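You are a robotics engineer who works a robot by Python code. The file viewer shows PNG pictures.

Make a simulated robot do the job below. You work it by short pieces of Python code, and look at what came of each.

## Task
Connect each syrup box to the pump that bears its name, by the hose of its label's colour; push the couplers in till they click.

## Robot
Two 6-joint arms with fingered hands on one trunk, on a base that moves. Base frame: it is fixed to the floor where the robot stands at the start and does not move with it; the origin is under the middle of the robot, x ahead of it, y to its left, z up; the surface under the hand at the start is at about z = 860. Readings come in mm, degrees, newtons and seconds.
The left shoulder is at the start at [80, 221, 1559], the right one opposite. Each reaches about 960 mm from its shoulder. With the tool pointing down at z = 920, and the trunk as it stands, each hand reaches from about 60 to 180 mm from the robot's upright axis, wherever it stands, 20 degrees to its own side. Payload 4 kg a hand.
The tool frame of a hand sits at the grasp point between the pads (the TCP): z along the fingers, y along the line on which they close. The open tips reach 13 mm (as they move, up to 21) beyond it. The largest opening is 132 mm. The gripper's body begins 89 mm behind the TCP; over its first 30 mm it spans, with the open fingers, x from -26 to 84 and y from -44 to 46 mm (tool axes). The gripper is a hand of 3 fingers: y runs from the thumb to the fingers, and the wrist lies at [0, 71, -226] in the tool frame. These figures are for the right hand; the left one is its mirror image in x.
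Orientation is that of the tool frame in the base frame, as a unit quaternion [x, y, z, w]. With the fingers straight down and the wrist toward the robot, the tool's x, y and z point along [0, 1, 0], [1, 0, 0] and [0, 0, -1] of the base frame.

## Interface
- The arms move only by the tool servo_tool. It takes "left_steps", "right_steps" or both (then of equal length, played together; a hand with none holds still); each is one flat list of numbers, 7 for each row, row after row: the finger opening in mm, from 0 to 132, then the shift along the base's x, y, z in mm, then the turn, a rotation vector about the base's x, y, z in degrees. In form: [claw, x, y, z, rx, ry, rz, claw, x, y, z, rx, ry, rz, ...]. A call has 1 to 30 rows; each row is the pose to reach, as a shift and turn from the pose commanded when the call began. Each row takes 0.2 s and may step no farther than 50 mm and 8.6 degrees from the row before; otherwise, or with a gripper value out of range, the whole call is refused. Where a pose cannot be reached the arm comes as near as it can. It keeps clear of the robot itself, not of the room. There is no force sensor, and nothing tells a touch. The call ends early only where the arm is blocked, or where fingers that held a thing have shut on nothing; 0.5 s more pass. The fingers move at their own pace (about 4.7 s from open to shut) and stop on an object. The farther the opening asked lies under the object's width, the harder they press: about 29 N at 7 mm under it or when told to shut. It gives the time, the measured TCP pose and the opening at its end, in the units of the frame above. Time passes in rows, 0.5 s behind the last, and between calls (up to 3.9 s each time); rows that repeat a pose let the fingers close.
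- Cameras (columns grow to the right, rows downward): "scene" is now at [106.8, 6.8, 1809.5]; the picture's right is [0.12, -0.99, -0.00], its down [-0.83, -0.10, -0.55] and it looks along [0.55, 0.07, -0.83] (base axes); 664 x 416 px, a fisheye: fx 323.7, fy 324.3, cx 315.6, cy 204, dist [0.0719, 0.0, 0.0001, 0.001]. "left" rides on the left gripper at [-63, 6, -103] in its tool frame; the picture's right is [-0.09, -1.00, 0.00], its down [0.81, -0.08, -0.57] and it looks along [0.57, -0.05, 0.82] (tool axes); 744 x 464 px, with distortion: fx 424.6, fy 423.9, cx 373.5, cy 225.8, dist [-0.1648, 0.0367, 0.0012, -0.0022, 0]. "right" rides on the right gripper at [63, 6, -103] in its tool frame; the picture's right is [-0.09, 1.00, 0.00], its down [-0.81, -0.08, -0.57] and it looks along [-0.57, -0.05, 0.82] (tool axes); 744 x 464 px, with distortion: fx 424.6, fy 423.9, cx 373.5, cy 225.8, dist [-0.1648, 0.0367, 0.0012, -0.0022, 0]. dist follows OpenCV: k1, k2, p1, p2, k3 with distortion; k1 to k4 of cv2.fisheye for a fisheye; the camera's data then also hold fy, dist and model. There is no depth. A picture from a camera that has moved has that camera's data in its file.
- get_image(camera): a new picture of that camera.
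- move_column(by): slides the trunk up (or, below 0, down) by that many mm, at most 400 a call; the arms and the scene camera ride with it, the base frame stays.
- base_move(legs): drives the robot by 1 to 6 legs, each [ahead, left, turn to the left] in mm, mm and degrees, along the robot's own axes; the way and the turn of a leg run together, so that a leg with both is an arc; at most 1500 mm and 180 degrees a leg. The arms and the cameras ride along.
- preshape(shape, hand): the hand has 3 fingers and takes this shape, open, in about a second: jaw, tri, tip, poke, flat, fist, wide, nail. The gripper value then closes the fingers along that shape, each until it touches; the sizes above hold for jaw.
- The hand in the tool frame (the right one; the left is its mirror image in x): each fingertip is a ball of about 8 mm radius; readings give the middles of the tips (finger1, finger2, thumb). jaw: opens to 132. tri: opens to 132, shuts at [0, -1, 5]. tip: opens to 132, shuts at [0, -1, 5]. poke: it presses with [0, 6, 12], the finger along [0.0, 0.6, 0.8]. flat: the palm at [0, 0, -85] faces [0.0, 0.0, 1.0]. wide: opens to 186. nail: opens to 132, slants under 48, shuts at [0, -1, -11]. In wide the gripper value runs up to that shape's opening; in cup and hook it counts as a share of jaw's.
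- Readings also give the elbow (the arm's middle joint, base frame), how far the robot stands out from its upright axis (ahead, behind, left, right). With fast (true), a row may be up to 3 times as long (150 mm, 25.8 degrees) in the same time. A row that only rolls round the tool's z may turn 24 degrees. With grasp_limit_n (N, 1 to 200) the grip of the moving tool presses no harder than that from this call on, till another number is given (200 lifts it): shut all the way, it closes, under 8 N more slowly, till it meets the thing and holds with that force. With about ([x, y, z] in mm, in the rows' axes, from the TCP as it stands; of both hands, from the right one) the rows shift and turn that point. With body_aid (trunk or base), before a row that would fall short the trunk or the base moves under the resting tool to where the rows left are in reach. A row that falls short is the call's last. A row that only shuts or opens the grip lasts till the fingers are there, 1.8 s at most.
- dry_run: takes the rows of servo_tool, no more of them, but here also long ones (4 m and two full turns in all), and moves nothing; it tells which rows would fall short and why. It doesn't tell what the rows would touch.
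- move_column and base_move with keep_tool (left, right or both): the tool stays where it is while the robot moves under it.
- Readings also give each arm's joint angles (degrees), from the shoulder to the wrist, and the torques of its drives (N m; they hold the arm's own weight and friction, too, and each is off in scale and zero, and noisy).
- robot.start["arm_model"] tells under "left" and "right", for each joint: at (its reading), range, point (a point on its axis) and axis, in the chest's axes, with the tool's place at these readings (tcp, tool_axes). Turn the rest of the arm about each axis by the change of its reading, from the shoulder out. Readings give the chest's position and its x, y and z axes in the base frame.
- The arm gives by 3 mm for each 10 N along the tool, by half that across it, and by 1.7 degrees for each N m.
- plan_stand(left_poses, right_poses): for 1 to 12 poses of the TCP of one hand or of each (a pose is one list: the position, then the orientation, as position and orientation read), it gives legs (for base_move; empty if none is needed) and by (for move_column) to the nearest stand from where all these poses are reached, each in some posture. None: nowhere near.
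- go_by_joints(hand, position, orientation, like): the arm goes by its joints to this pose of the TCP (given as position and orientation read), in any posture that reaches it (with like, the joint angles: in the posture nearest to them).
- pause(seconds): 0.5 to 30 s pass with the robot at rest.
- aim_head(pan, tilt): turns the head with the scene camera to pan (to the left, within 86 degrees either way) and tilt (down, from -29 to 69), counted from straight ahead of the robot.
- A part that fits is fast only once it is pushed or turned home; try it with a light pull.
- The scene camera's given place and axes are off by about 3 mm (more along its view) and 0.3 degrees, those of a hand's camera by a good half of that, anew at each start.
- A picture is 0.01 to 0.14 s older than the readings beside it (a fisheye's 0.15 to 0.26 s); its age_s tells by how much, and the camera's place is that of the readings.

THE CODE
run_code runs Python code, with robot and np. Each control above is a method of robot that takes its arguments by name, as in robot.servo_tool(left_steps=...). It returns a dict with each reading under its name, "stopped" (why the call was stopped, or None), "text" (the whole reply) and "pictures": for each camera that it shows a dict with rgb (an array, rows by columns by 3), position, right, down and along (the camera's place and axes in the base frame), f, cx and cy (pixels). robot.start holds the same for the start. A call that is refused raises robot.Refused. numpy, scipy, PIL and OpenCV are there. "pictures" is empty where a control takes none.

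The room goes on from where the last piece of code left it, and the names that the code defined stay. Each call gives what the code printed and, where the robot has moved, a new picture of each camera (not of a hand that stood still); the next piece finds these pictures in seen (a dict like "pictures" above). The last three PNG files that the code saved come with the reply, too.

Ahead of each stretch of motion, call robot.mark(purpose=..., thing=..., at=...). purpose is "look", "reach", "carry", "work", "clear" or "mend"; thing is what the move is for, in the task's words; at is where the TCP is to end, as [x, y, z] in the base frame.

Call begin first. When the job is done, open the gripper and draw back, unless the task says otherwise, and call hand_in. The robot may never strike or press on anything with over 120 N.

Request:
begin()

```text
The code runs in /workdir/runs/start0.
clock: 0.0
left_position: [561.2, -90.6, 985.2]
left_orientation: [0.707, 0.707, -0.001, -0.001]
left_grip_width: 131.9
left_shape: jaw
left_fingertips: [[-12.9, 74.7, 5.3], [12.1, 73.3, 5.6], [0.8, -75.5, 3.2]]
left_joint angles: [-29.6, 50.9, 0.0, 21.9, 19.4, -107.7, 29.7]
left_joint torques: [0.67, 20.8, 1.32, 6.23, 0.12, -0.57, 0.29]
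left_elbow: [354.5, 66.1, 1349.8]
right_position: [599.8, -222.0, 942.1]
right_orientation: [0.707, 0.707, -0.001, -0.001]
right_grip_width: 131.9
right_shape: jaw
right_fingertips: [[11.3, 73.8, 5.0], [-11.5, 73.7, 5.6], [-0.6, -75.2, 4.1]]
right_joint angles: [0.0, 38.7, 0.0, 37.3, 0.0, -115.9, 0.0]
right_joint torques: [0.83, 17.9, -0.46, 6.97, 0.12, -0.7, 0.11]
right_elbow: [343.3, -220.8, 1291.3]
trunk travel left (down, up): [-811.0, 29.0]
robot x, y, heading: [-1.9, -0.0, 0.0]
stands out: [726.0, 290.0, 317.0, 294.0]
chest position: [6.2, -1.6, 1558.5]
chest axes: [[1.0, 0.0, -0.0036], [0.0, 1.0, 0.0009], [0.0036, -0.0009, 1.0]]
head pan, tilt: [6.8, 56.1]
at 0 s; pictures: scene, right, left
```

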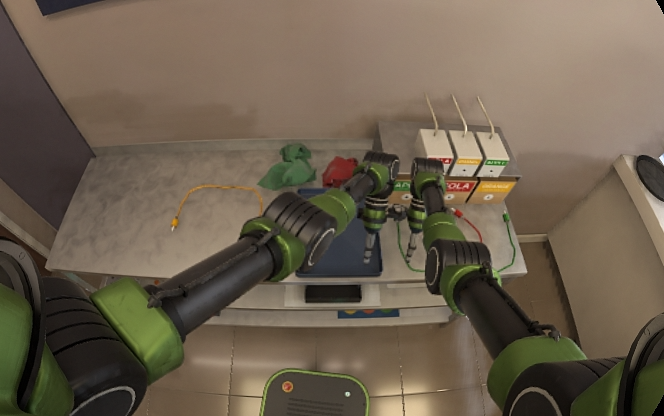

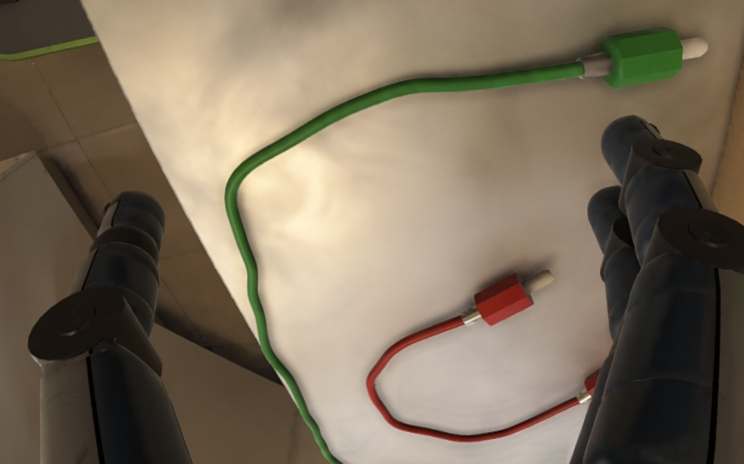

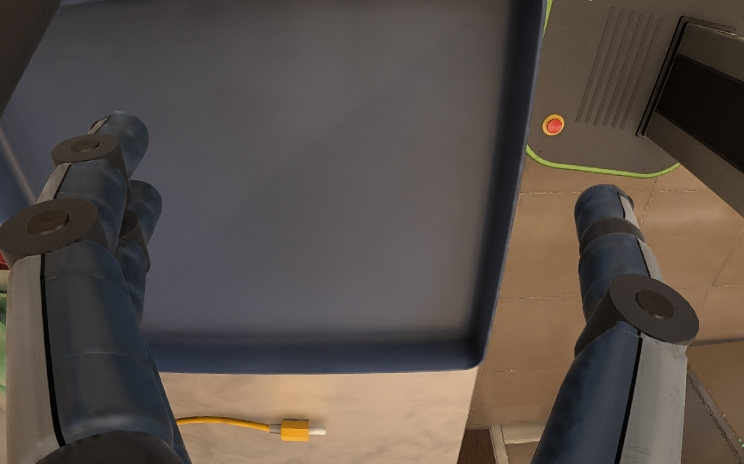

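```python
import cv2, json
from PIL import Image
S=robot.start
print(S.keys())
print(S['arm_model'])
for k,v in S['pictures'].items():
    print(k,{a:b for a,b in v.items() if a!='rgb'})
def crop(p,x0,y0,x1,y1,s,name):
    im=p['rgb'] if isinstance(p,dict) else p
    Image.fromarray(im[y0:y1,x0:x1]).resize(((x1-x0)*s,(y1-y0)*s),Image.LANCZOS).save(name)
crop(S['pictures']['scene'],350,80,550,290,5,'a.png')
crop(S['pictures']['scene'],150,120,400,290,4,'b.png')
```

```text
dict_keys(['stopped', 'text', 'clock', 'left_position', 'left_orientation', 'left_grip_width', 'left_shape', 'left_fingertips', 'left_joint angles', 'left_joint torques', 'left_elbow', 'right_position', 'right_orientation', 'right_grip_width', 'right_shape', 'right_fingertips', 'right_joint angles', 'right_joint torques', 'right_elbow', 'trunk travel left (down, up)', 'robot x, y, heading', 'stands out', 'chest position', 'chest axes', 'head pan, tilt', 'pictures', 'arm_model'])
{'left': {'at': [-29.58, 50.86, 0.0, 21.85, 19.38, -107.73, 29.66], 'range': [[-107.0, 107.0], [-66.0, 124.0], [0.0, 0.0], [2.0, 147.0], [-164.0, 164.0], [-115.0, 115.0], [-172.0, 172.0]], 'point': [[74.1, 222.3, 103.8], [74.5, 222.2, 0.2], [150.6, 179.1, -70.5], [349.0, 66.6, -206.0], [430.3, 20.5, -274.4], [623.6, -89.1, -342.7], [578.9, -89.2, -396.6]], 'axis': [[-0.0036, 0.0009, 1.0], [-0.4937, -0.8696, -0.001], [0.0, 0.0, 0.0], [-0.4937, -0.8696, -0.001], [-0.8314, 0.4717, 0.2938], [-0.3811, -0.8687, 0.3163], [0.6384, 0.0003, 0.7697]], 'slides': [False, False, False, False, False, False, False], 'tcp': [554.2, -89.3, -568.7], 'tool_axes': [[0.0003, 1.0, -0.0006], [1.0, -0.0003, 0.0057], [0.0057, -0.0006, -1.0]]}, 'right': {'at': [0.0, 38.74, 0.0, 37.32, -0.01, -115.93, 0.0], 'range': [[-107.0, 107.0], [-66.0, 124.0], [0.0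, 0.0], [2.0, 147.0], [-164.0, 164.0], [-115.0, 115.0], [-172.0, 172.0]], 'point': [[74.1, -219.3, 104.2], [74.5, -219.4, 0.6], [145.2, -219.5, -86.9], [339.7, -219.7, -267.2], [437.0, -219.7, -330.0], [662.9, -219.8, -385.2], [618.2, -219.8, -439.1]], 'axis': [[0.0036, -0.0009, -1.0], [0.0, -1.0, 0.0009], [0.0, 0.0, 0.0], [0.0, -1.0, 0.0009], [0.9714, -0.0002, -0.2374], [0.0, -1.0, 0.001], [-0.6383, -0.0008, -0.7698]], 'slides': [False, False, False, False, False, False, False], 'tcp': [593.5, -220.0, -611.3], 'tool_axes': [[0.0, 1.0, -0.001], [1.0, 0.0, 0.0059], [0.0059, -0.001, -1.0]]}}
scene {'position': array([ 106.8,    6.8, 1809.5]), 'right': array([ 0.1178, -0.993 , -0.0013]), 'down': array([-0.8266, -0.0974, -0.5544]), 'along': array([ 0.5504,  0.0664, -0.8323]), 'f': 323.7, 'cx': 315.6, 'cy': 204.0, 'fy': 324.3, 'dist': array([0.0719, 0.    , 0.0001, 0.001 ]), 'model': 'fisheye', 'age_s': 0.237}
right {'position': array([ 607., -159., 1045.]), 'right': array([ 0.9956, -0.0937, -0.0013]), 'down': array([-0.0759, -0.8153,  0.574 ]), 'along': array([-0.0548, -0.5714, -0.8189]), 'f': 424.6, 'cx': 373.5, 'cy': 225.8, 'fy': 423.9, 'dist': array([-0.1648,  0.0367,  0.0012, -0.0022,  0.    ]), 'model': 'radial', 'age_s': 0.046}
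left {'position': array([ 567. , -154.7, 1087.9]), 'right': array([-9.958e-01, -9.180e-02,  1.000e-04]), 'down': array([-0.0748,  0.8133,  0.577 ]), 'along': array([-0.053 ,  0.5746, -0.8167]), 'f': 424.6, 'cx': 373.5, 'cy': 225.8, 'fy': 423.9, 'dist': array([-0.1648,  0.0367,  0.0012, -0.0022,  0.    ]), 'model': 'radial', 'age_s': 0.029}
at 0 s; pictures: a.png, b.png
```

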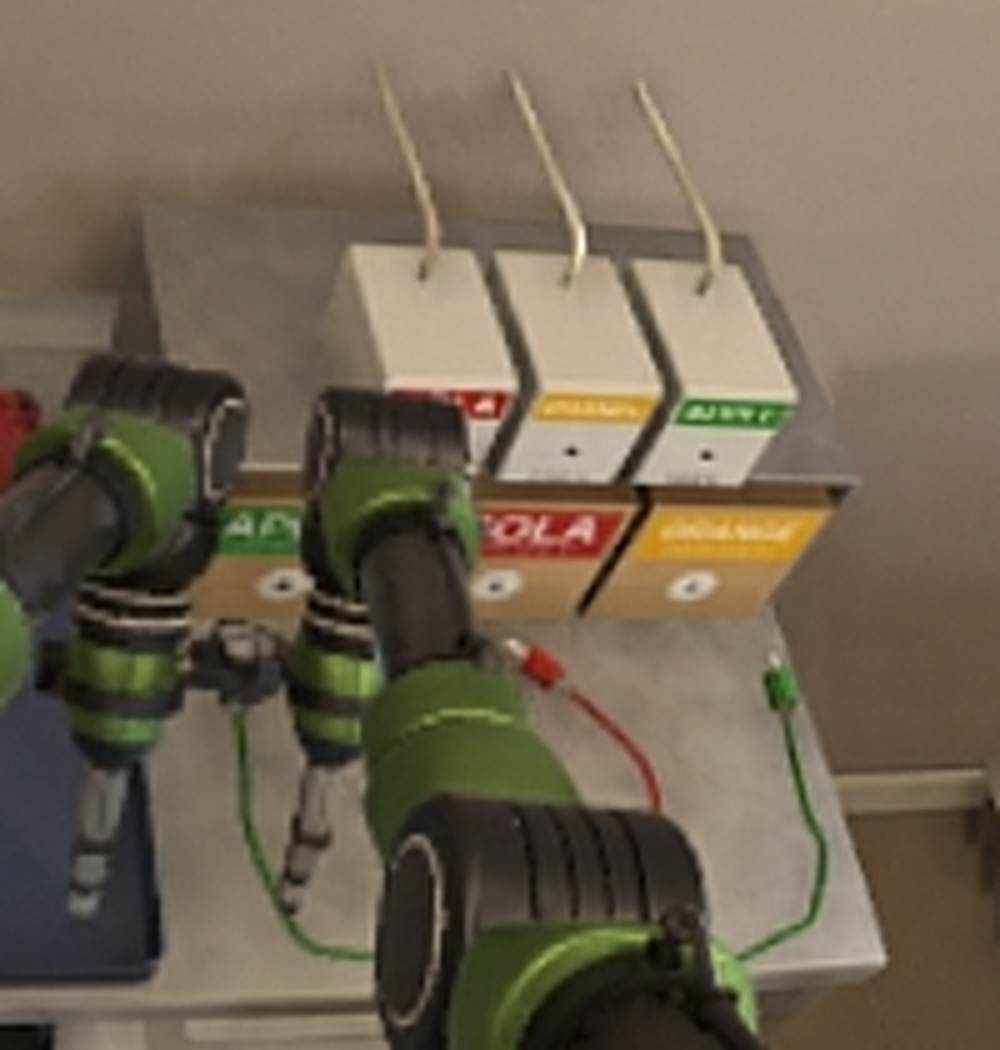

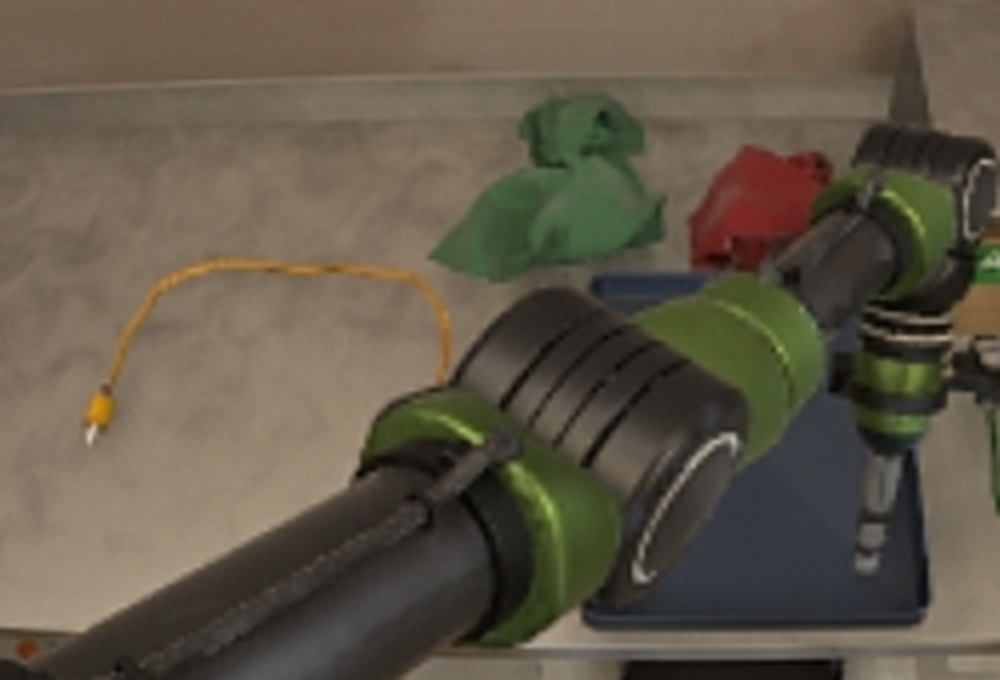

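```python
from scipy.spatial.transform import Rotation as R
np.set_printoptions(precision=2,suppress=True,linewidth=160)
def KD(p): return np.array([[p['f'],0,p['cx']],[0,p['fy'],p['cy']],[0,0,1.]]),np.array(p['dist'],float)
def ray(p,u,v):
    K,D=KD(p); pt=np.array([[[u,v]]],float)
    if p['model']=='fisheye': n=cv2.fisheye.undistortPoints(pt,K,D)[0,0]
    else: n=cv2.undistortPointsIter(pt,K,D,None,None,(3,100,1e-9))[0,0]
    d=n[0]*np.array(p['right'])+n[1]*np.array(p['down'])+np.array(p['along'])
    return np.array(p['position'],float),d/np.linalg.norm(d)
def onz(p,u,v,z):
    o,d=ray(p,u,v); return o+d*(z-o[2])/d[2]
def onx(p,u,v,x):
    o,d=ray(p,u,v); return o+d*(x-o[0])/d[0]
def proj(p,P):
    P=np.atleast_2d(np.array(P,float))-p['position']
    C=np.stack([P@p['right'],P@p['down'],P@p['along']],1)
    K,D=KD(p)
    if p['model']=='fisheye': r=cv2.fisheye.projectPoints(C[None],np.zeros(3),np.zeros(3),K,D)[0]
    else: r=cv2.projectPoints(C,np.zeros(3),np.zeros(3),K,D)[0]
    return r.reshape(-1,2)
def tri(obs):
    A=np.zeros((3,3));b=np.zeros(3);L=[]
    for p,u,v in obs:
        o,d=ray(p,u,v);M=np.eye(3)-np.outer(d,d);A+=M;b+=M@o;L.append((o,M))
    X=np.linalg.solve(A,b)
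    return X,[round(float(np.linalg.norm(M@(X-o))),2) for o,M in L]
P0=S['pictures'];sc=P0['scene'];rc=P0['right'];lc=P0['left']
def A(u,v): return 350+(u+.5)/5-.5,80+(v+.5)/5-.5
def B(u,v): return 150+(u+.5)/4-.5,120+(v+.5)/4-.5
for n,uv in dict(boxOr_bl=A(585,618),boxOr_br=A(762,618),boxAp_bl=A(190,618),tableFR=A(885,962),tableF=A(200,992),trayFR=A(160,975),tableBack=B(300,125),tableFL=(45,268)).items():
    print(n,onz(sc,*uv,860))
for n,uv in dict(g2=A(780,688),g2tip=A(775,650),r2=A(543,665),r2tip=A(508,642),o1=B(99,410),o1tip=B(90,443)).items():
    print(n,onz(sc,*uv,870))
for n,uv in dict(g1tip=(708,46),g1front=(680,52),g1back=(608,62),g1fer=(582,67),r1tip=(552,274),r1front=(526,289),r1back=(482,310),r2back=(590,387)).items():
    print(n,onz(rc,*uv,871))
for n,uv in dict(o2tip=(326,431),o2f=(309,430),o2b=(281,430)).items():
    print(n,onz(lc,*uv,871))
crop(rc,560,0,744,120,6,'a.png');crop(rc,440,240,624,420,5,'b.png')
```

```text
boxOr_bl [ 804.35 -478.19  860.  ]
boxOr_br [ 822.66 -632.65  860.  ]
boxAp_bl [ 768.21 -172.69  860.  ]
tableFR [ 539.41 -677.45  860.  ]
tableF [ 485.71 -180.45  860.  ]
trayFR [ 494.83 -154.68  860.  ]
tableBack [949.73 482.33 860.  ]
tableFL [ 327.18 1063.62  860.  ]
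g2 [ 752.28 -627.8   870.  ]
g2tip [ 786.44 -630.97  870.  ]
r2 [ 751.29 -433.27  870.  ]
r2tip [ 768.27 -408.1   870.  ]
o1 [593.29 568.89 870.  ]
o1tip [560.05 565.6  870.  ]
g1tip [ 748.65 -198.95  871.  ]
g1front [ 735.29 -201.55  871.  ]
g1back [ 701.65 -205.56  871.  ]
g1fer [ 690.1  -207.42  871.  ]
r1tip [ 692.57 -322.79  871.  ]
r1front [ 678.67 -332.8   871.  ]
r1back [ 653.82 -347.21  871.  ]
r2back [ 744.26 -443.32  871.  ]
o2tip [577.19 255.53 871.  ]
o2f [594.38 255.67 871.  ]
o2b [622.96 259.85 871.  ]
at 0 s; pictures: a.png, b.png
```

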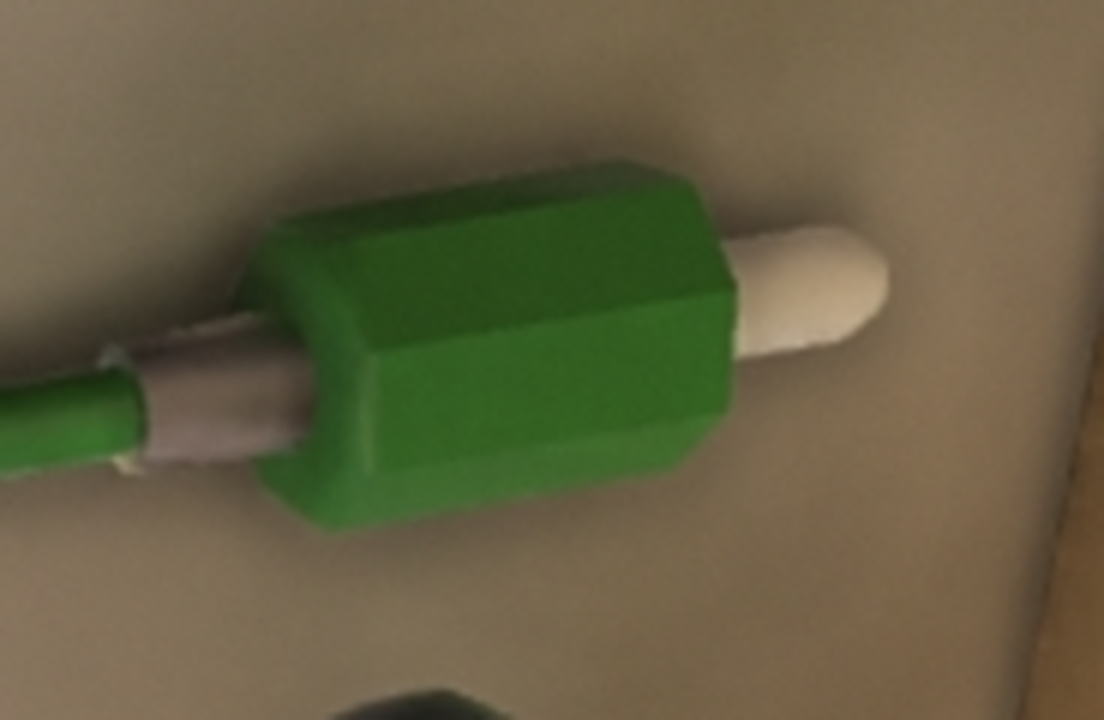

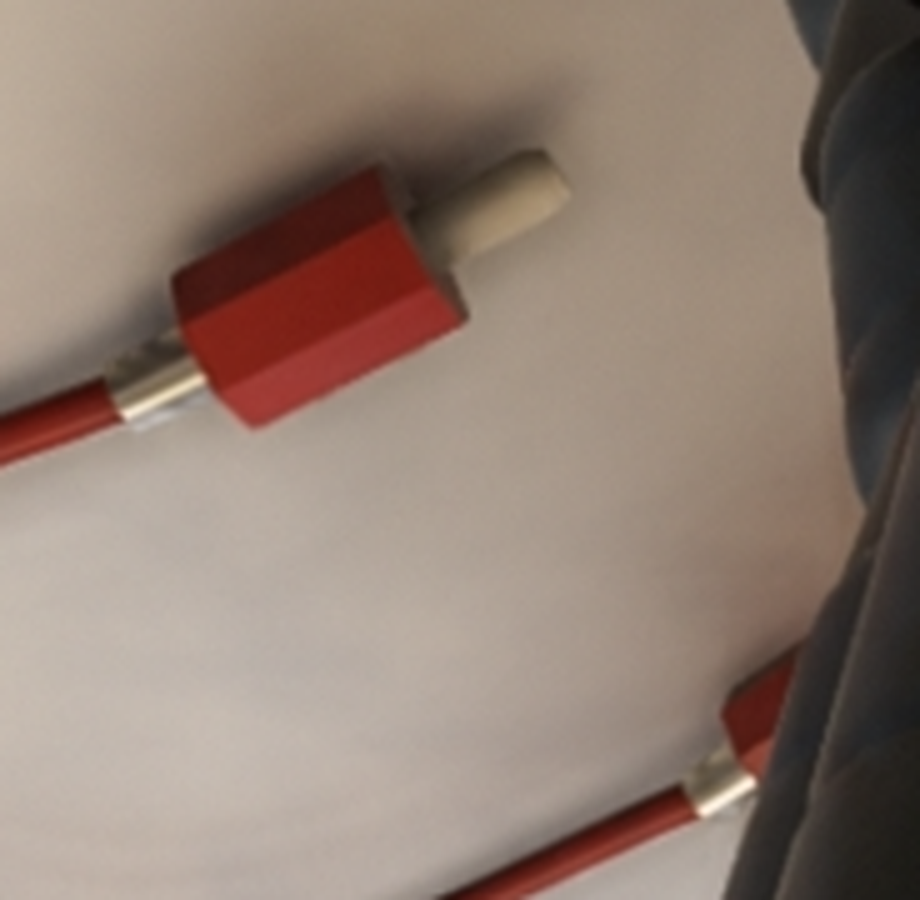

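```python
from scipy.optimize import least_squares
from scipy.spatial.transform import Slerp
YAW=6.8
U=np.array([np.cos(np.radians(YAW)),np.sin(np.radians(YAW)),0]);V=np.array([-U[1],U[0],0]);Z=np.array([0,0,1.])
def onplane(p,u,v,P,n):
    o,d=ray(p,u,v); return o+d*((np.array(P)-o)@n)/(d@n)
F=np.array([804.35,-478.19,860])
est={}
for n,uv in dict(bA=A(283,584),bC=A(497,584),bO=A(692,586),pO=A(572,451),pA=A(707,455),shelfR=A(858,482),pTop=A(520,392),pTopL=A(385,388),pTopR=A(797,398),pBot=A(620,483)).items():
    X=onplane(sc,*uv,F,U);est[n]=X;print(n,X,'uv',X@U,X@V)
AM=S['arm_model']
def fk(hand,q,chest=(6.2,-1.6,1558.5),head=0):
    m=AM[hand];T=np.eye(4);pts=[]
    for i in range(7):
        a=np.array(m['axis'][i]);p=np.array(m['point'][i]);pts.append(T[:3,:3]@p+T[:3,3])
        if np.linalg.norm(a)<.5: continue
        Rm=R.from_rotvec(a/np.linalg.norm(a)*np.radians(q[i]-m['at'][i])).as_matrix()
        M=np.eye(4);M[:3,:3]=Rm;M[:3,3]=p-Rm@p;T=T@M
    Rt=T[:3,:3]@np.array(m['tool_axes']).T;pt=T[:3,:3]@np.array(m['tcp'])+T[:3,3]
    C=R.from_euler('z',head,degrees=True).as_matrix()@np.array(S['chest axes']).T
    return C@pt+chest,R.from_matrix(C@Rt),[C@p+chest for p in pts]
def ik(hand,pos,rot,q0,chest=(6.2,-1.6,1558.5),head=0):
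    m=AM[hand];idx=[0,1,3,4,5,6];lo=np.array([m['range'][i][0] for i in idx]);hi=np.array([m['range'][i][1] for i in idx])
    def full(x): q=np.zeros(7);q[idx]=x;return q
    def f(x):
        p,r,_=fk(hand,full(x),chest,head);return np.r_[p-pos,300*(r*rot.inv()).as_rotvec()]
    s=least_squares(f,np.clip(np.array(q0)[idx],lo+.01,hi-.01),bounds=(lo,hi))
    return full(s.x),float(np.linalg.norm(s.fun))
def ori(hand,yaw,tilt):
    a=np.array([np.cos(np.radians(yaw)),np.sin(np.radians(yaw)),0]);t=np.radians(tilt)
    z=a*np.sin(t)-Z*np.cos(t);fw=a*np.cos(t)+Z*np.sin(t)
    x=-fw if hand=='right' else fw
    return R.from_matrix(np.stack([x,np.cross(z,x),z],1))
print(fk('right',S['right_joint angles'])[0],fk('left',S['left_joint angles'])[0])
for dz in (0,-100,-150,-200,-250):
    ch=np.array([6.2,-1.6,1558.5+dz]);print('dz',dz)
    for n,p,y in [('pre',(660,-212,960),7),('g1',(715,-204,876),7),('bA',est['bA']-20*U,7),('r2',(751,-433,876),55),('bC',est['bC']-20*U,7),('r1',(666,-340,876),30),('pC',est['pO']+90*V-20*U,7)]:
        q,e=ik('right',np.array(p),ori('right',y,15),[0,40,0,40,40,-70,60],ch);print('  ',n,q,round(e,1),fk('right',q,ch)[2][3])
```

```text
bA [ 774.89 -231.15  902.92] uv 742.0722128410073 -321.2725789908383
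bC [ 793.93 -390.8   903.73] uv 742.0722128410073 -482.0543137903956
bO [ 812.89 -549.81  902.36] uv 742.0722128410072 -642.1963335928151
pO [ 794.04 -391.72 1053.04] uv 742.0722128410074 -482.98252186195
pA [ 805.94 -491.52 1052.84] uv 742.0722128410072 -583.4854639325345
shelfR [ 821.94 -625.72 1029.22] uv 742.0722128410073 -718.6354414909468
pTop [ 787.37 -335.79 1107.81] uv 742.0722128410073 -426.6563316433275
pTopL [ 776.91 -248.07 1107.92] uv 742.0722128410073 -338.3180413520999
pTopR [ 810.69 -531.34 1112.37] uv 742.0722128410072 -623.5932593779698
pBot [ 799.74 -439.51 1021.31] uv 742.0722128410073 -531.1150408680884
[ 597.07 -221.01  944.38] [558.93 -90.97 988.32]
dz 0
   pre [ -8.    22.24   0.    66.09 -41.36 -77.96 -78.33] 0.0 [ 255.99 -196.42 1225.89]
   g1 [ -7.83  44.92   0.    12.1  -51.55 -54.69 -53.36] 15.2 [ 369.63 -181.3  1319.9 ]
   bA [ -4.46  48.07   0.    12.1  -50.68 -53.59 -57.98] 26.5 [ 384.09 -197.37 1336.26]
   r2 [ 21.75  49.1    0.     5.44  28.13  -8.78 172.  ] 52.8 [ 366.99 -335.3  1341.78]
   bC [ 10.25  48.92   0.    12.1  -51.82 -43.27 -67.99] 46.1 [ 383.36 -275.79 1340.81]
   r1 [  9.75  47.11   0.     2.   120.57  25.63 105.22] 28.9 [ 376.88 -271.95 1331.19]
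   pC [  1.92  40.78   0.    50.8  -38.94 -74.04 -88.31] 0.0 [ 354.2  -230.22 1299.47]
dz -100
   pre [ -9.14  62.92   0.     2.   -45.56 -72.82 -65.24] 108.1 [ 427.4 -165.3 1321.7]
   g1 [ -8.03  33.13   0.    51.22 -41.99 -75.01 -75.6 ] 0.0 [ 315.1  -188.   1165.34]
   bA [ -4.93  60.43   0.     2.   -48.47 -59.02 -61.78] 18.1 [ 424.29 -191.4  1306.58]
   r2 [ 22.93  57.62   0.     2.    27.48 -17.22 172.  ] 27.3 [ 391.02 -352.35 1289.82]
   bC [  9.87  53.31   0.    18.41 -43.65 -53.88 -80.4 ] 0.0 [ 399.24 -276.51 1264.99]
   r1 [  9.52  55.54   0.     2.   138.38  35.37  84.92] 84.9 [ 406.78 -275.74 1277.73]
   pC [  1.92  41.95   0.    65.43 -37.26 -86.5  -98.18] 0.0 [ 359.4  -230.4  1205.08]
dz -150
   pre [ -8.    24.04   0.    88.54 -40.56 -96.4  -94.19] 0.0 [ 266.3  -194.97 1081.64]
   g1 [ -8.59  61.42   0.     2.   -46.99 -65.69 -61.82] 54.5 [ 424.24 -169.17 1262.52]
   bA [ -4.76  39.2    0.    53.61 -40.24 -79.23 -83.83] 0.0 [ 346.18 -198.97 1142.01]
   r2 [ 23.66  61.39   0.     2.    27.03 -22.91 172.  ] 41.0 [ 398.84 -360.45 1262.36]
   bC [  9.87  46.07   0.    41.21 -37.71 -65.73 -92.12] 0.0 [ 372.68 -271.89 1175.8 ]
   r1 [  9.88  19.96   0.    80.51 156.19  65.14  58.79] 0.0 [ 241.93 -249.14 1069.13]
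   pC [   1.92   44.24    0.     69.79  -37.2   -91.79 -102.2 ] 0.0 [ 369.3  -230.73 1166.43]
dz -200
   pre [  -8.     26.68    0.     93.18  -41.33 -101.9   -99.01] 0.0 [ 281.01 -192.9  1040.61]
   g1 [ -8.03  31.99   0.    69.88 -40.29 -88.25 -87.22] 0.0 [ 309.29 -188.81 1060.7 ]
   bA [ -4.76  39.31   0.    61.74 -39.53 -85.57 -89.16] 0.0 [ 346.7  -198.93 1092.54]
   r2 [ 24.33  65.35   0.     2.    26.58 -28.75 172.  ] 58.4 [ 405.63 -368.01 1236.73]
   bC [  9.87  45.03   0.    51.5  -35.63 -73.16 -98.01] 0.0 [ 368.47 -271.15 1120.46]
   r1 [  9.88  21.09   0.    87.25 157.4   72.37  55.46] 0.0 [ 248.46 -250.28 1022.4 ]
   pC [   1.92   47.37    0.     72.69  -37.47  -96.59 -105.86] 0.0 [ 382.1  -231.16 1132.57]
dz -250
   pre [  -8.     30.16    0.     96.64  -42.53 -107.07 -103.8 ] 0.0 [ 299.75 -190.26 1003.47]
   g1 [ -8.03  33.4    0.    75.95 -40.38 -93.95 -92.06] 0.0 [ 316.46 -187.8  1016.45]
   bA [ -4.76  40.71   0.    67.66 -39.4  -91.22 -93.81] 0.0 [ 353.08 -198.4  1049.12]
   r2 [ 24.93  69.46   0.     2.    26.13 -34.56 172.  ] 74.7 [ 411.17 -374.68 1212.58]
   bC [   9.87   45.82    0.     58.39  -34.56  -79.44 -102.55] 0.0 [ 371.67 -271.71 1074.51]
   r1 [  9.88  23.2    0.    92.66 158.12  79.34  52.53] 0.0 [ 260.56 -252.39  978.91]
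   pC [   1.92   51.23    0.     74.26  -37.98 -100.89 -109.23] 0.0 [ 396.62 -231.65 1103.37]
at 0 s; pictures: none, as the robot has not moved
```

```python
Q0=[0,30,0,60,-40,-80,-85]
est['pC']=est['pO']+100*V
for dz in (-120,-140,-160):
    ch=np.array([6.2,-1.6,1558.5+dz]);print('dz',dz)
    for n,p,y in [('g1',(715,-204,876),7),('bA',est['bA']-20*U,7),('r2',(751,-433,876),55),('bC',est['bC']-20*U,7),('r1',(666,-340,876),30),('pC',est['pC']-20*U,7),('o2',(612,-150,876),186)]:
        q,e=ik('right',np.array(p),ori('right',y,15),Q0 if y<100 else [0,30,0,60,40,-100,85],ch);print('  ',n,q,round(e,1))
CMD={h:dict(p=np.array(S[h+'_position'],float),r=R.from_quat(S[h+'_orientation']),g=132.) for h in('left','right')}
LAST=S
def rows_of(hand,poses):
    c=CMD[hand];out=[]
    for p,r,g in poses: out+= [float(g),*map(float,np.array(p)-c['p']),*map(float,(r*c['r'].inv()).as_rotvec(degrees=True))]
    return out
def ease(t): 
    t=np.clip(t,0,1);return 0.35*t+0.65*(3*t*t-2*t**3)
def bez(P,t):
    P=[np.array(p,float) for p in P]
    while len(P)>1: P=[(1-t)*a+t*b for a,b in zip(P[:-1],P[1:])]
    return P[0]
def seg(start,p,r,g,n,via=(),rwin=(0,1),lin=False):
    p0,r0=(start['p'],start['r']) if isinstance(start,dict) else start[:2]
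    out=[];rv=(r*r0.inv()).as_rotvec()
    for i in range(1,n+1):
        t=i/n;s=t if lin else ease(t);k=np.clip((t-rwin[0])/(rwin[1]-rwin[0]),0,1);k=k if lin else ease(k)
        out.append((bez([p0,*via,p],s),R.from_rotvec(rv*k)*r0,g))
    return out
def hold(h,n,g=None): c=CMD[h];return [(c['p'].copy(),c['r'],c['g'] if g is None else g)]*n
def report(o,hands=('right',)):
    print('t',o['clock'],'stopped',o['stopped'],'chest',o['chest position'],'base',o['robot x, y, heading'])
    for h in hands:
        e=np.array(o[h+'_position'])-CMD[h]['p']
        print(h,'pos',o[h+'_position'],'err uvz',np.array([e@U,e@V,e[2]]),'rot err',(R.from_quat(o[h+'_orientation'])*CMD[h]['r'].inv()).as_rotvec(degrees=True),'grip',o[h+'_grip_width'])
        print('   tips',o[h+'_fingertips'],'\n   q',o[h+'_joint angles'],'tau',o[h+'_joint torques'])
def go(left=None,right=None,dry=False,**kw):
    global LAST
    a={}
    if left: a['left_steps']=rows_of('left',left)
    if right: a['right_steps']=rows_of('right',right)
    if dry:
        o=robot.dry_run(**a);print(o['text']);return o
    o=robot.servo_tool(**a,**kw);LAST=o;hs=[]
    for h,ps in(('left',left),('right',right)):
        if ps: CMD[h]=dict(p=np.array(ps[-1][0],float),r=ps[-1][1],g=ps[-1][2]);hs.append(h)
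    report(o,hs)
    if o['stopped']: print(o['text'])
    return o
def steps(h,ps):
    a=[(CMD[h]['p'],CMD[h]['r'])]+[x[:2] for x in ps]
    return max(np.linalg.norm(x[0]-y[0]) for x,y in zip(a[:-1],a[1:])),max(np.degrees((x[1]*y[1].inv()).magnitude()) for x,y in zip(a[:-1],a[1:]))
Lp=seg(CMD['left'],(580,200,1110),ori('left',186,15),50,19)
Rp=hold('right',2,50)+seg(CMD['right'],(680,-209,1075),ori('right',7,15),50,17,via=[(640,-222,960)])
print(steps('left',Lp),steps('right',Rp))
go(Lp,Rp,dry=True)
for h,ps in(('left',Lp),('right',Rp)):
    q=S[h+'_joint angles']
    for p,r,g in ps[::2]:
        q,e=ik(h,p,r,q);print(h,q,round(e,1))
```

```text
dz -120
   g1 [ -8.03  32.33   0.    55.96 -41.37 -77.95 -78.29] 0.0
   bA [ -4.76  40.01   0.    47.13 -41.09 -74.93 -80.04] 0.0
   r2 [  20.75   44.92    0.     33.49    3.3   -36.21 -162.18] 0.0
   bC [  9.87  48.52   0.    31.45 -40.07 -60.03 -86.96] 0.0
   r1 [   9.88   19.82    0.     75.72  -24.84  -60.64 -118.94] 0.0
   pC [  1.    42.49   0.    67.84 -37.52 -89.37 -99.28] 0.0
   o2 [  -0.65   37.94    0.     46.27   39.2  -100.45   91.81] 0.0
dz -140
   g1 [ -8.03  31.88   0.    60.07 -40.91 -80.71 -80.74] 0.0
   bA [ -4.76  39.38   0.    51.62 -40.48 -77.85 -82.63] 0.0
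   r2 [  20.75   43.      0.     40.51    2.95  -41.31 -161.73] 0.0
   bC [  9.87  46.65   0.    38.44 -38.34 -64.   -90.62] 0.0
   r1 [   9.88   19.87    0.     78.98  -24.12  -63.65 -120.49] 0.0
   pC [   1.     43.46    0.     69.5   -37.53  -91.46 -100.88] 0.0
   o2 [  -0.65   37.05    0.     51.22   39.75 -103.59   94.45] 0.0
dz -160
   g1 [ -8.03  31.69   0.    63.71 -40.6  -83.33 -83.02] 0.0
   bA [ -4.76  39.1    0.    55.46 -40.04 -80.57 -84.97] 0.0
   r2 [  20.75   41.92    0.     45.9     2.72  -45.6  -161.42] 0.0
   bC [  9.87  45.65   0.    43.68 -37.17 -67.36 -93.47] 0.0
   r1 [   9.88   20.1     0.     81.97  -23.52  -66.6  -121.93] 0.0
   pC [   1.     44.56    0.     70.94  -37.6   -93.47 -102.43] 0.0
   o2 [  -0.65   36.55    0.     55.44   40.39 -106.43   96.93] 0.0
(np.float64(22.079226435289776), np.float64(6.750034961263275)) (np.float64(13.794141052062033), np.float64(7.622841662646165))
left hand would fall short: row 4, 5, 6, 7, 8, 9, 10, 11, 12, 13, 14, 15, 16, 17, 18, 19 (row 4: joint 5 at its end (1 is at the shoulder); short by 9.0 mm and 2.0 degrees; no clear posture reaches the last pose from here; it does with the base 71.0 mm ahead and 71.0 to the left; it does with the tool turned by [-14.0, -2.0, 4.0] degrees about the base axes; with body_aid the robot looks for a place from which the rows are in reach)
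left fingertips at the last pose, as now bent (base frame): [[580.0, 276.0, 1104.0], [557.0, 274.0, 1111.0], [584.0, 127.0, 1108.0]]
right fingertips at the last pose, as now bent (base frame): [[659.0, -136.0, 1069.0], [682.0, -133.0, 1075.0], [689.0, -282.0, 1073.0]]
left [ -28.66   51.58    0.     20.35   20.21 -107.16   30.86] 0.0
left [ -26.22   45.15    0.     34.36   23.89 -113.56   38.99] 0.0
left [ -22.81   42.91    0.     39.56   28.08 -115.     48.06] 8.4
left [ -18.7    40.58    0.     44.96   32.62 -115.     58.91] 19.5
left [ -14.08   36.49    0.     54.3    37.22 -115.     71.5 ] 25.8
left [  -9.1    32.79    0.     63.63   40.99 -115.     83.83] 25.3
left [  -4.15   30.64    0.     70.47   43.49 -115.     94.56] 20.2
left [   0.24   29.69    0.     75.11   44.82 -115.    103.31] 13.2
left [   3.66   29.42    0.     78.06   45.31 -115.    109.83] 6.7
left [   5.75   29.44    0.     79.66   45.36 -115.    113.78] 2.3
right [   0.09   40.41    0.     33.7    -0.07 -114.27   -0.1 ] 0.0
right [  -0.33   40.46    0.     33.87   -1.86 -114.11   -2.31] 0.0
right [  -1.69   40.09    0.     35.52   -7.64 -113.74   -9.58] 0.0
right [  -3.44   38.59    0.     39.97  -15.5  -113.2   -20.09] 0.0
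right [  -5.25   36.      0.     47.    -24.18 -111.74  -33.07] 0.0
right [  -6.78   32.95    0.     55.37  -32.03 -108.58  -47.26] 0.0
right [  -7.78   30.1     0.     63.71  -37.6  -103.84  -61.16] 0.0
right [ -8.21  27.91   0.    70.96 -40.34 -98.51 -73.56] 0.0
right [ -8.19  26.57   0.    76.39 -40.8  -93.9  -83.42] 0.0
right [ -8.02  25.97   0.    79.54 -40.27 -91.02 -89.57] 0.0
at 0 s; pictures: scene
```

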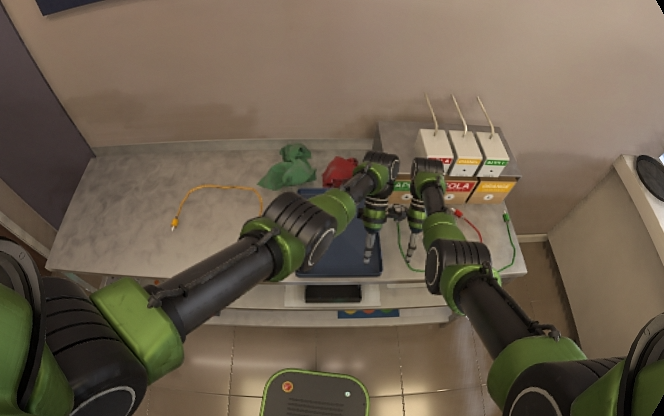

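```python
def bump(ps,rv):
    n=len(ps);return [(p,R.from_rotvec(np.array(rv)*np.sin(np.pi*(i+1)/n),degrees=True)*r,g) for i,(p,r,g) in enumerate(ps)]
Lp=bump(seg(CMD['left'],(590,200,1100),ori('left',184,10),50,19),[0,-8,0])
print(steps('left',Lp))
o=go(Lp,Rp,dry=True)
if 'fall short' not in o['text']:
    robot.mark(purpose='reach',thing='green hose coupler',at=[680,-209,1075])
    o=go(Lp,Rp)
    P1=o['pictures'];print(P1.keys())
```

```text
(np.float64(21.867042054584758), np.float64(6.57812631308748))
left hand would fall short: row 4, 5, 6, 7, 8, 9, 10, 11, 12, 13, 14, 15, 16 (row 4: joint 5 at its end (1 is at the shoulder); short by 9.0 mm and 2.0 degrees; another posture of the arm reaches the last pose; with body_aid the robot looks for a place from which the rows are in reach)
left fingertips at the last pose, as now bent (base frame): [[593.0, 276.0, 1095.0], [569.0, 274.0, 1100.0], [592.0, 127.0, 1098.0]]
right fingertips at the last pose, as now bent (base frame): [[659.0, -136.0, 1069.0], [682.0, -133.0, 1075.0], [689.0, -282.0, 1073.0]]
at 0 s; pictures: scene
```

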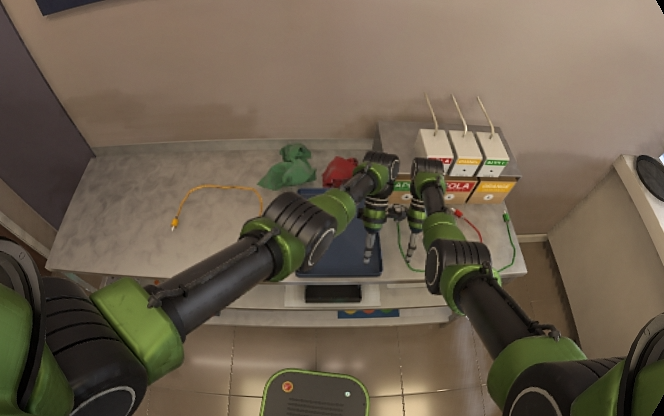

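```python
for b,via in((-8,[]),(-14,[]),(-12,[(575,90,990)]),(-20,[])):
    Lp=bump(seg(CMD['left'],(590,200,1100),ori('left',184,10),50,19,via=via),[0,b,0])
    print(b,steps('left',Lp))
    q=S['left_joint angles'];qq=[]
    for p,r,g in Lp:
        q,e=ik('left',p,r,q);qq.append((round(q[3]),round(q[5]),round(e)))
    print(qq)
    o=robot.dry_run(left_steps=rows_of('left',Lp),right_steps=rows_of('right',Rp));print(o['text'][:300])
```

```text
-8 (np.float64(21.867042054584758), np.float64(6.57812631308748))
[(28, -109, 0), (37, -112, 0), (44, -114, 0), (50, -115, 2), (55, -115, 6), (59, -115, 8), (64, -115, 9), (69, -115, 9), (72, -115, 8), (76, -115, 6), (78, -115, 3), (80, -115, 0), (81, -114, 0), (82, -114, 0), (83, -113, 0), (83, -113, 0), (82, -113, 0), (82, -113, 0), (81, -113, 0)]
left hand would fall short: row 4, 5, 6, 7, 8, 9, 10, 11, 12, 13, 14, 15, 16 (row 4: joint 5 at its end (1 is at the shoulder); short by 9.0 mm and 2.0 degrees; another posture of the arm reaches the last pose; with body_aid the robot looks for a place from which the rows are in reach)
left fingerti
-14 (np.float64(21.867042054584758), np.float64(6.578126313087475))
[(32, -110, 0), (42, -113, 0), (50, -114, 0), (57, -115, 0), (63, -115, 0), (68, -115, 0), (72, -115, 0), (76, -114, 0), (80, -114, 0), (82, -113, 0), (84, -113, 0), (86, -112, 0), (86, -112, 0), (87, -112, 0), (86, -112, 0), (86, -112, 0), (84, -112, 0), (83, -112, 0), (81, -113, 0)]
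every row is in reach
left fingertips at the last pose, as now bent (base frame): [[593.0, 276.0, 1095.0], [569.0, 274.0, 1100.0], [592.0, 127.0, 1098.0]]
right fingertips at the last pose, as now bent (base frame): [[659.0, -136.0, 1069.0], [682.0, -133.0, 1075.0], [689.0, -282.0, 1073.0]]
-12 (np.float64(21.977772512534454), np.float64(6.578126313087466))
[(30, -110, 0), (40, -112, 0), (47, -113, 0), (53, -114, 0), (59, -114, 0), (64, -114, 0), (68, -113, 0), (72, -113, 0), (75, -113, 0), (78, -112, 0), (80, -112, 0), (81, -112, 0), (82, -112, 0), (83, -111, 0), (84, -112, 0), (84, -112, 0), (83, -112, 0), (82, -112, 0), (81, -113, 0)]
every row is in reach
left fingertips at the last pose, as now bent (base frame): [[593.0, 276.0, 1095.0], [569.0, 274.0, 1100.0], [592.0, 127.0, 1098.0]]
right fingertips at the last pose, as now bent (base frame): [[659.0, -136.0, 1069.0], [682.0, -133.0, 1075.0], [689.0, -282.0, 1073.0]]
-20 (np.float64(21.867042054584758), np.float64(6.593243843178627))
[(35, -111, 0), (46, -113, 0), (54, -114, 0), (62, -114, 0), (68, -113, 0), (74, -113, 0), (78, -112, 0), (82, -111, 0), (85, -110, 0), (88, -110, 0), (90, -110, 0), (91, -109, 0), (91, -109, 0), (91, -110, 0), (90, -110, 0), (88, -111, 0), (86, -111, 0), (84, -112, 0), (81, -113, 0)]
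every row is in reach
left fingertips at the last pose, as now bent (base frame): [[593.0, 276.0, 1095.0], [569.0, 274.0, 1100.0], [592.0, 127.0, 1098.0]]
right fingertips at the last pose, as now bent (base frame): [[659.0, -136.0, 1069.0], [682.0, -133.0, 1075.0], [689.0, -282.0, 1073.0]]
at 0 s; pictures: scene
```

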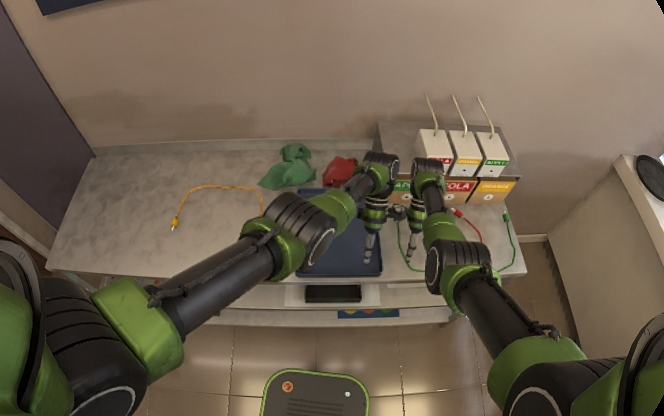

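```python
def ok(left=None,right=None):
    a={}
    if left: a['left_steps']=rows_of('left',left);print('L',steps('left',left))
    if right: a['right_steps']=rows_of('right',right);print('R',steps('right',right))
    t=robot.dry_run(**a)['text']
    if 'every row is in reach' in t: return True
    print(t);return False
Lp=bump(seg(CMD['left'],(590,200,1100),ori('left',184,10),50,19,via=[(575,90,990)]),[0,-13,0])
if ok(Lp,Rp):
    robot.mark(purpose='reach',thing='green hose coupler',at=[680,-209,1075])
    o=go(Lp,Rp)
    O1=o;print(o['pictures'].keys())
```

```text
L (np.float64(21.977772512534454), np.float64(6.578126313087484))
R (np.float64(13.794141052062033), np.float64(7.622841662646165))
t 5.3 stopped None chest [5.2, 0.8, 1558.6] base [-1.9, -0.0, 0.0]
left pos [586.7, 201.5, 1102.2] err uvz [-3.1   1.88  2.2 ] rot err [-0.03  0.21 -0.32] grip 49.0
   tips [[-11.5, 31.1, 4.4], [12.3, 31.3, 5.2], [-0.1, -35.0, 4.2]] 
   q [5.6, 27.4, 0.0, 83.0, 44.2, -113.9, 109.2] tau [0.0, 15.98, 1.44, 7.08, 0.38, -0.07, 0.38]
right pos [679.5, -207.3, 1076.4] err uvz [-0.3   1.75  1.4 ] rot err [-0.01  0.04  0.05] grip 50.5
   tips [[12.3, 32.9, 5.2], [-12.1, 33.1, 4.2], [-0.6, -34.0, 4.1]] 
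   q [-8.1, 25.3, 0.0, 81.2, -40.2, -91.7, -90.2] tau [1.33, 15.25, 0.1, 8.37, -0.33, 0.08, 0.14]
dict_keys([])
at 5 s; pictures: scene, right, left
```

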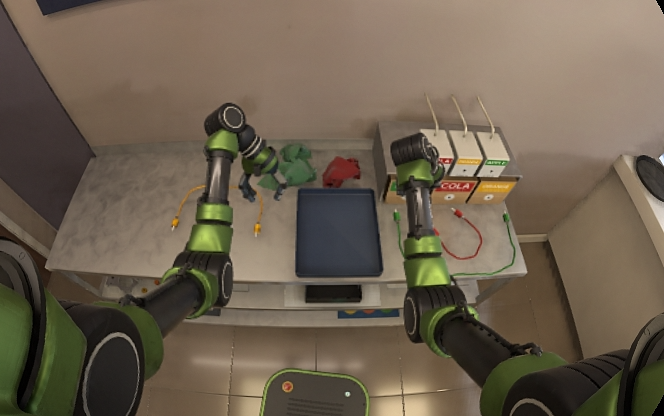

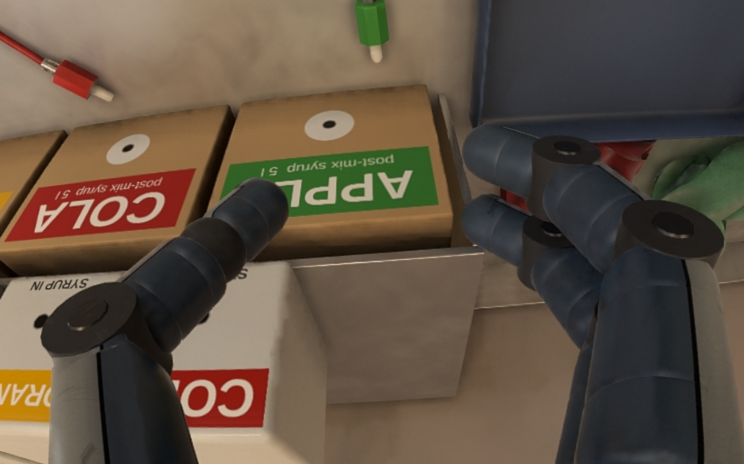

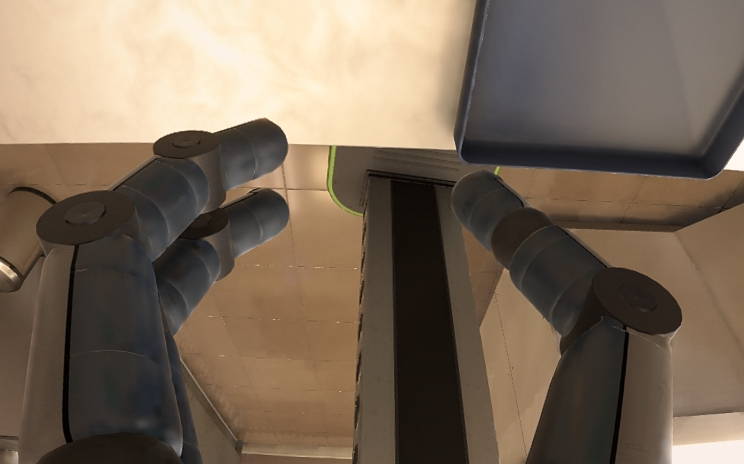

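```python
P1=dict(seen);r1=P1['right']
print({a:b for a,b in r1.items() if a!='rgb'})
print('g1 tip',tri([(rc,707,46),(r1,377,61)]))
print('r2 ferrule end',tri([(rc,578,399),(r1,42,63)]))
print('bA',tri([(sc,*A(283,584)),(r1,329.5,124.5)]))
print('bC',tri([(sc,*A(497,584)),(r1,128,148)]))
print('pO',tri([(sc,*A(572,451)),(r1,41,321)]))
crop(r1,290,0,440,150,6,'a.png');crop(r1,20,40,170,180,6,'b.png');crop(r1,0,250,300,450,4,'c.png')
```

```text
{'position': array([ 591.2, -211.9, 1160.6]), 'right': array([-0.04,  1.  ,  0.02]), 'down': array([0.64, 0.  , 0.76]), 'along': array([ 0.76,  0.04, -0.64]), 'f': 424.6, 'cx': 373.5, 'cy': 225.8, 'fy': 423.9, 'dist': array([-0.16,  0.04,  0.  , -0.  ,  0.  ]), 'model': 'radial', 'age_s': 0.029}
g1 tip (array([ 740.98, -197.05,  879.65]), [0.15, 0.15])
r2 ferrule end (array([ 737.19, -454.7 ,  873.28]), [0.6, 0.6])
bA (array([ 777.05, -231.23,  903.89]), [2.31, 2.31])
bC (array([ 791.51, -387.83,  910.89]), [2.44, 2.44])
pO (array([ 789.01, -386.51, 1060.95]), [2.19, 2.19])
at 5 s; pictures: a.png, b.png, c.png
```

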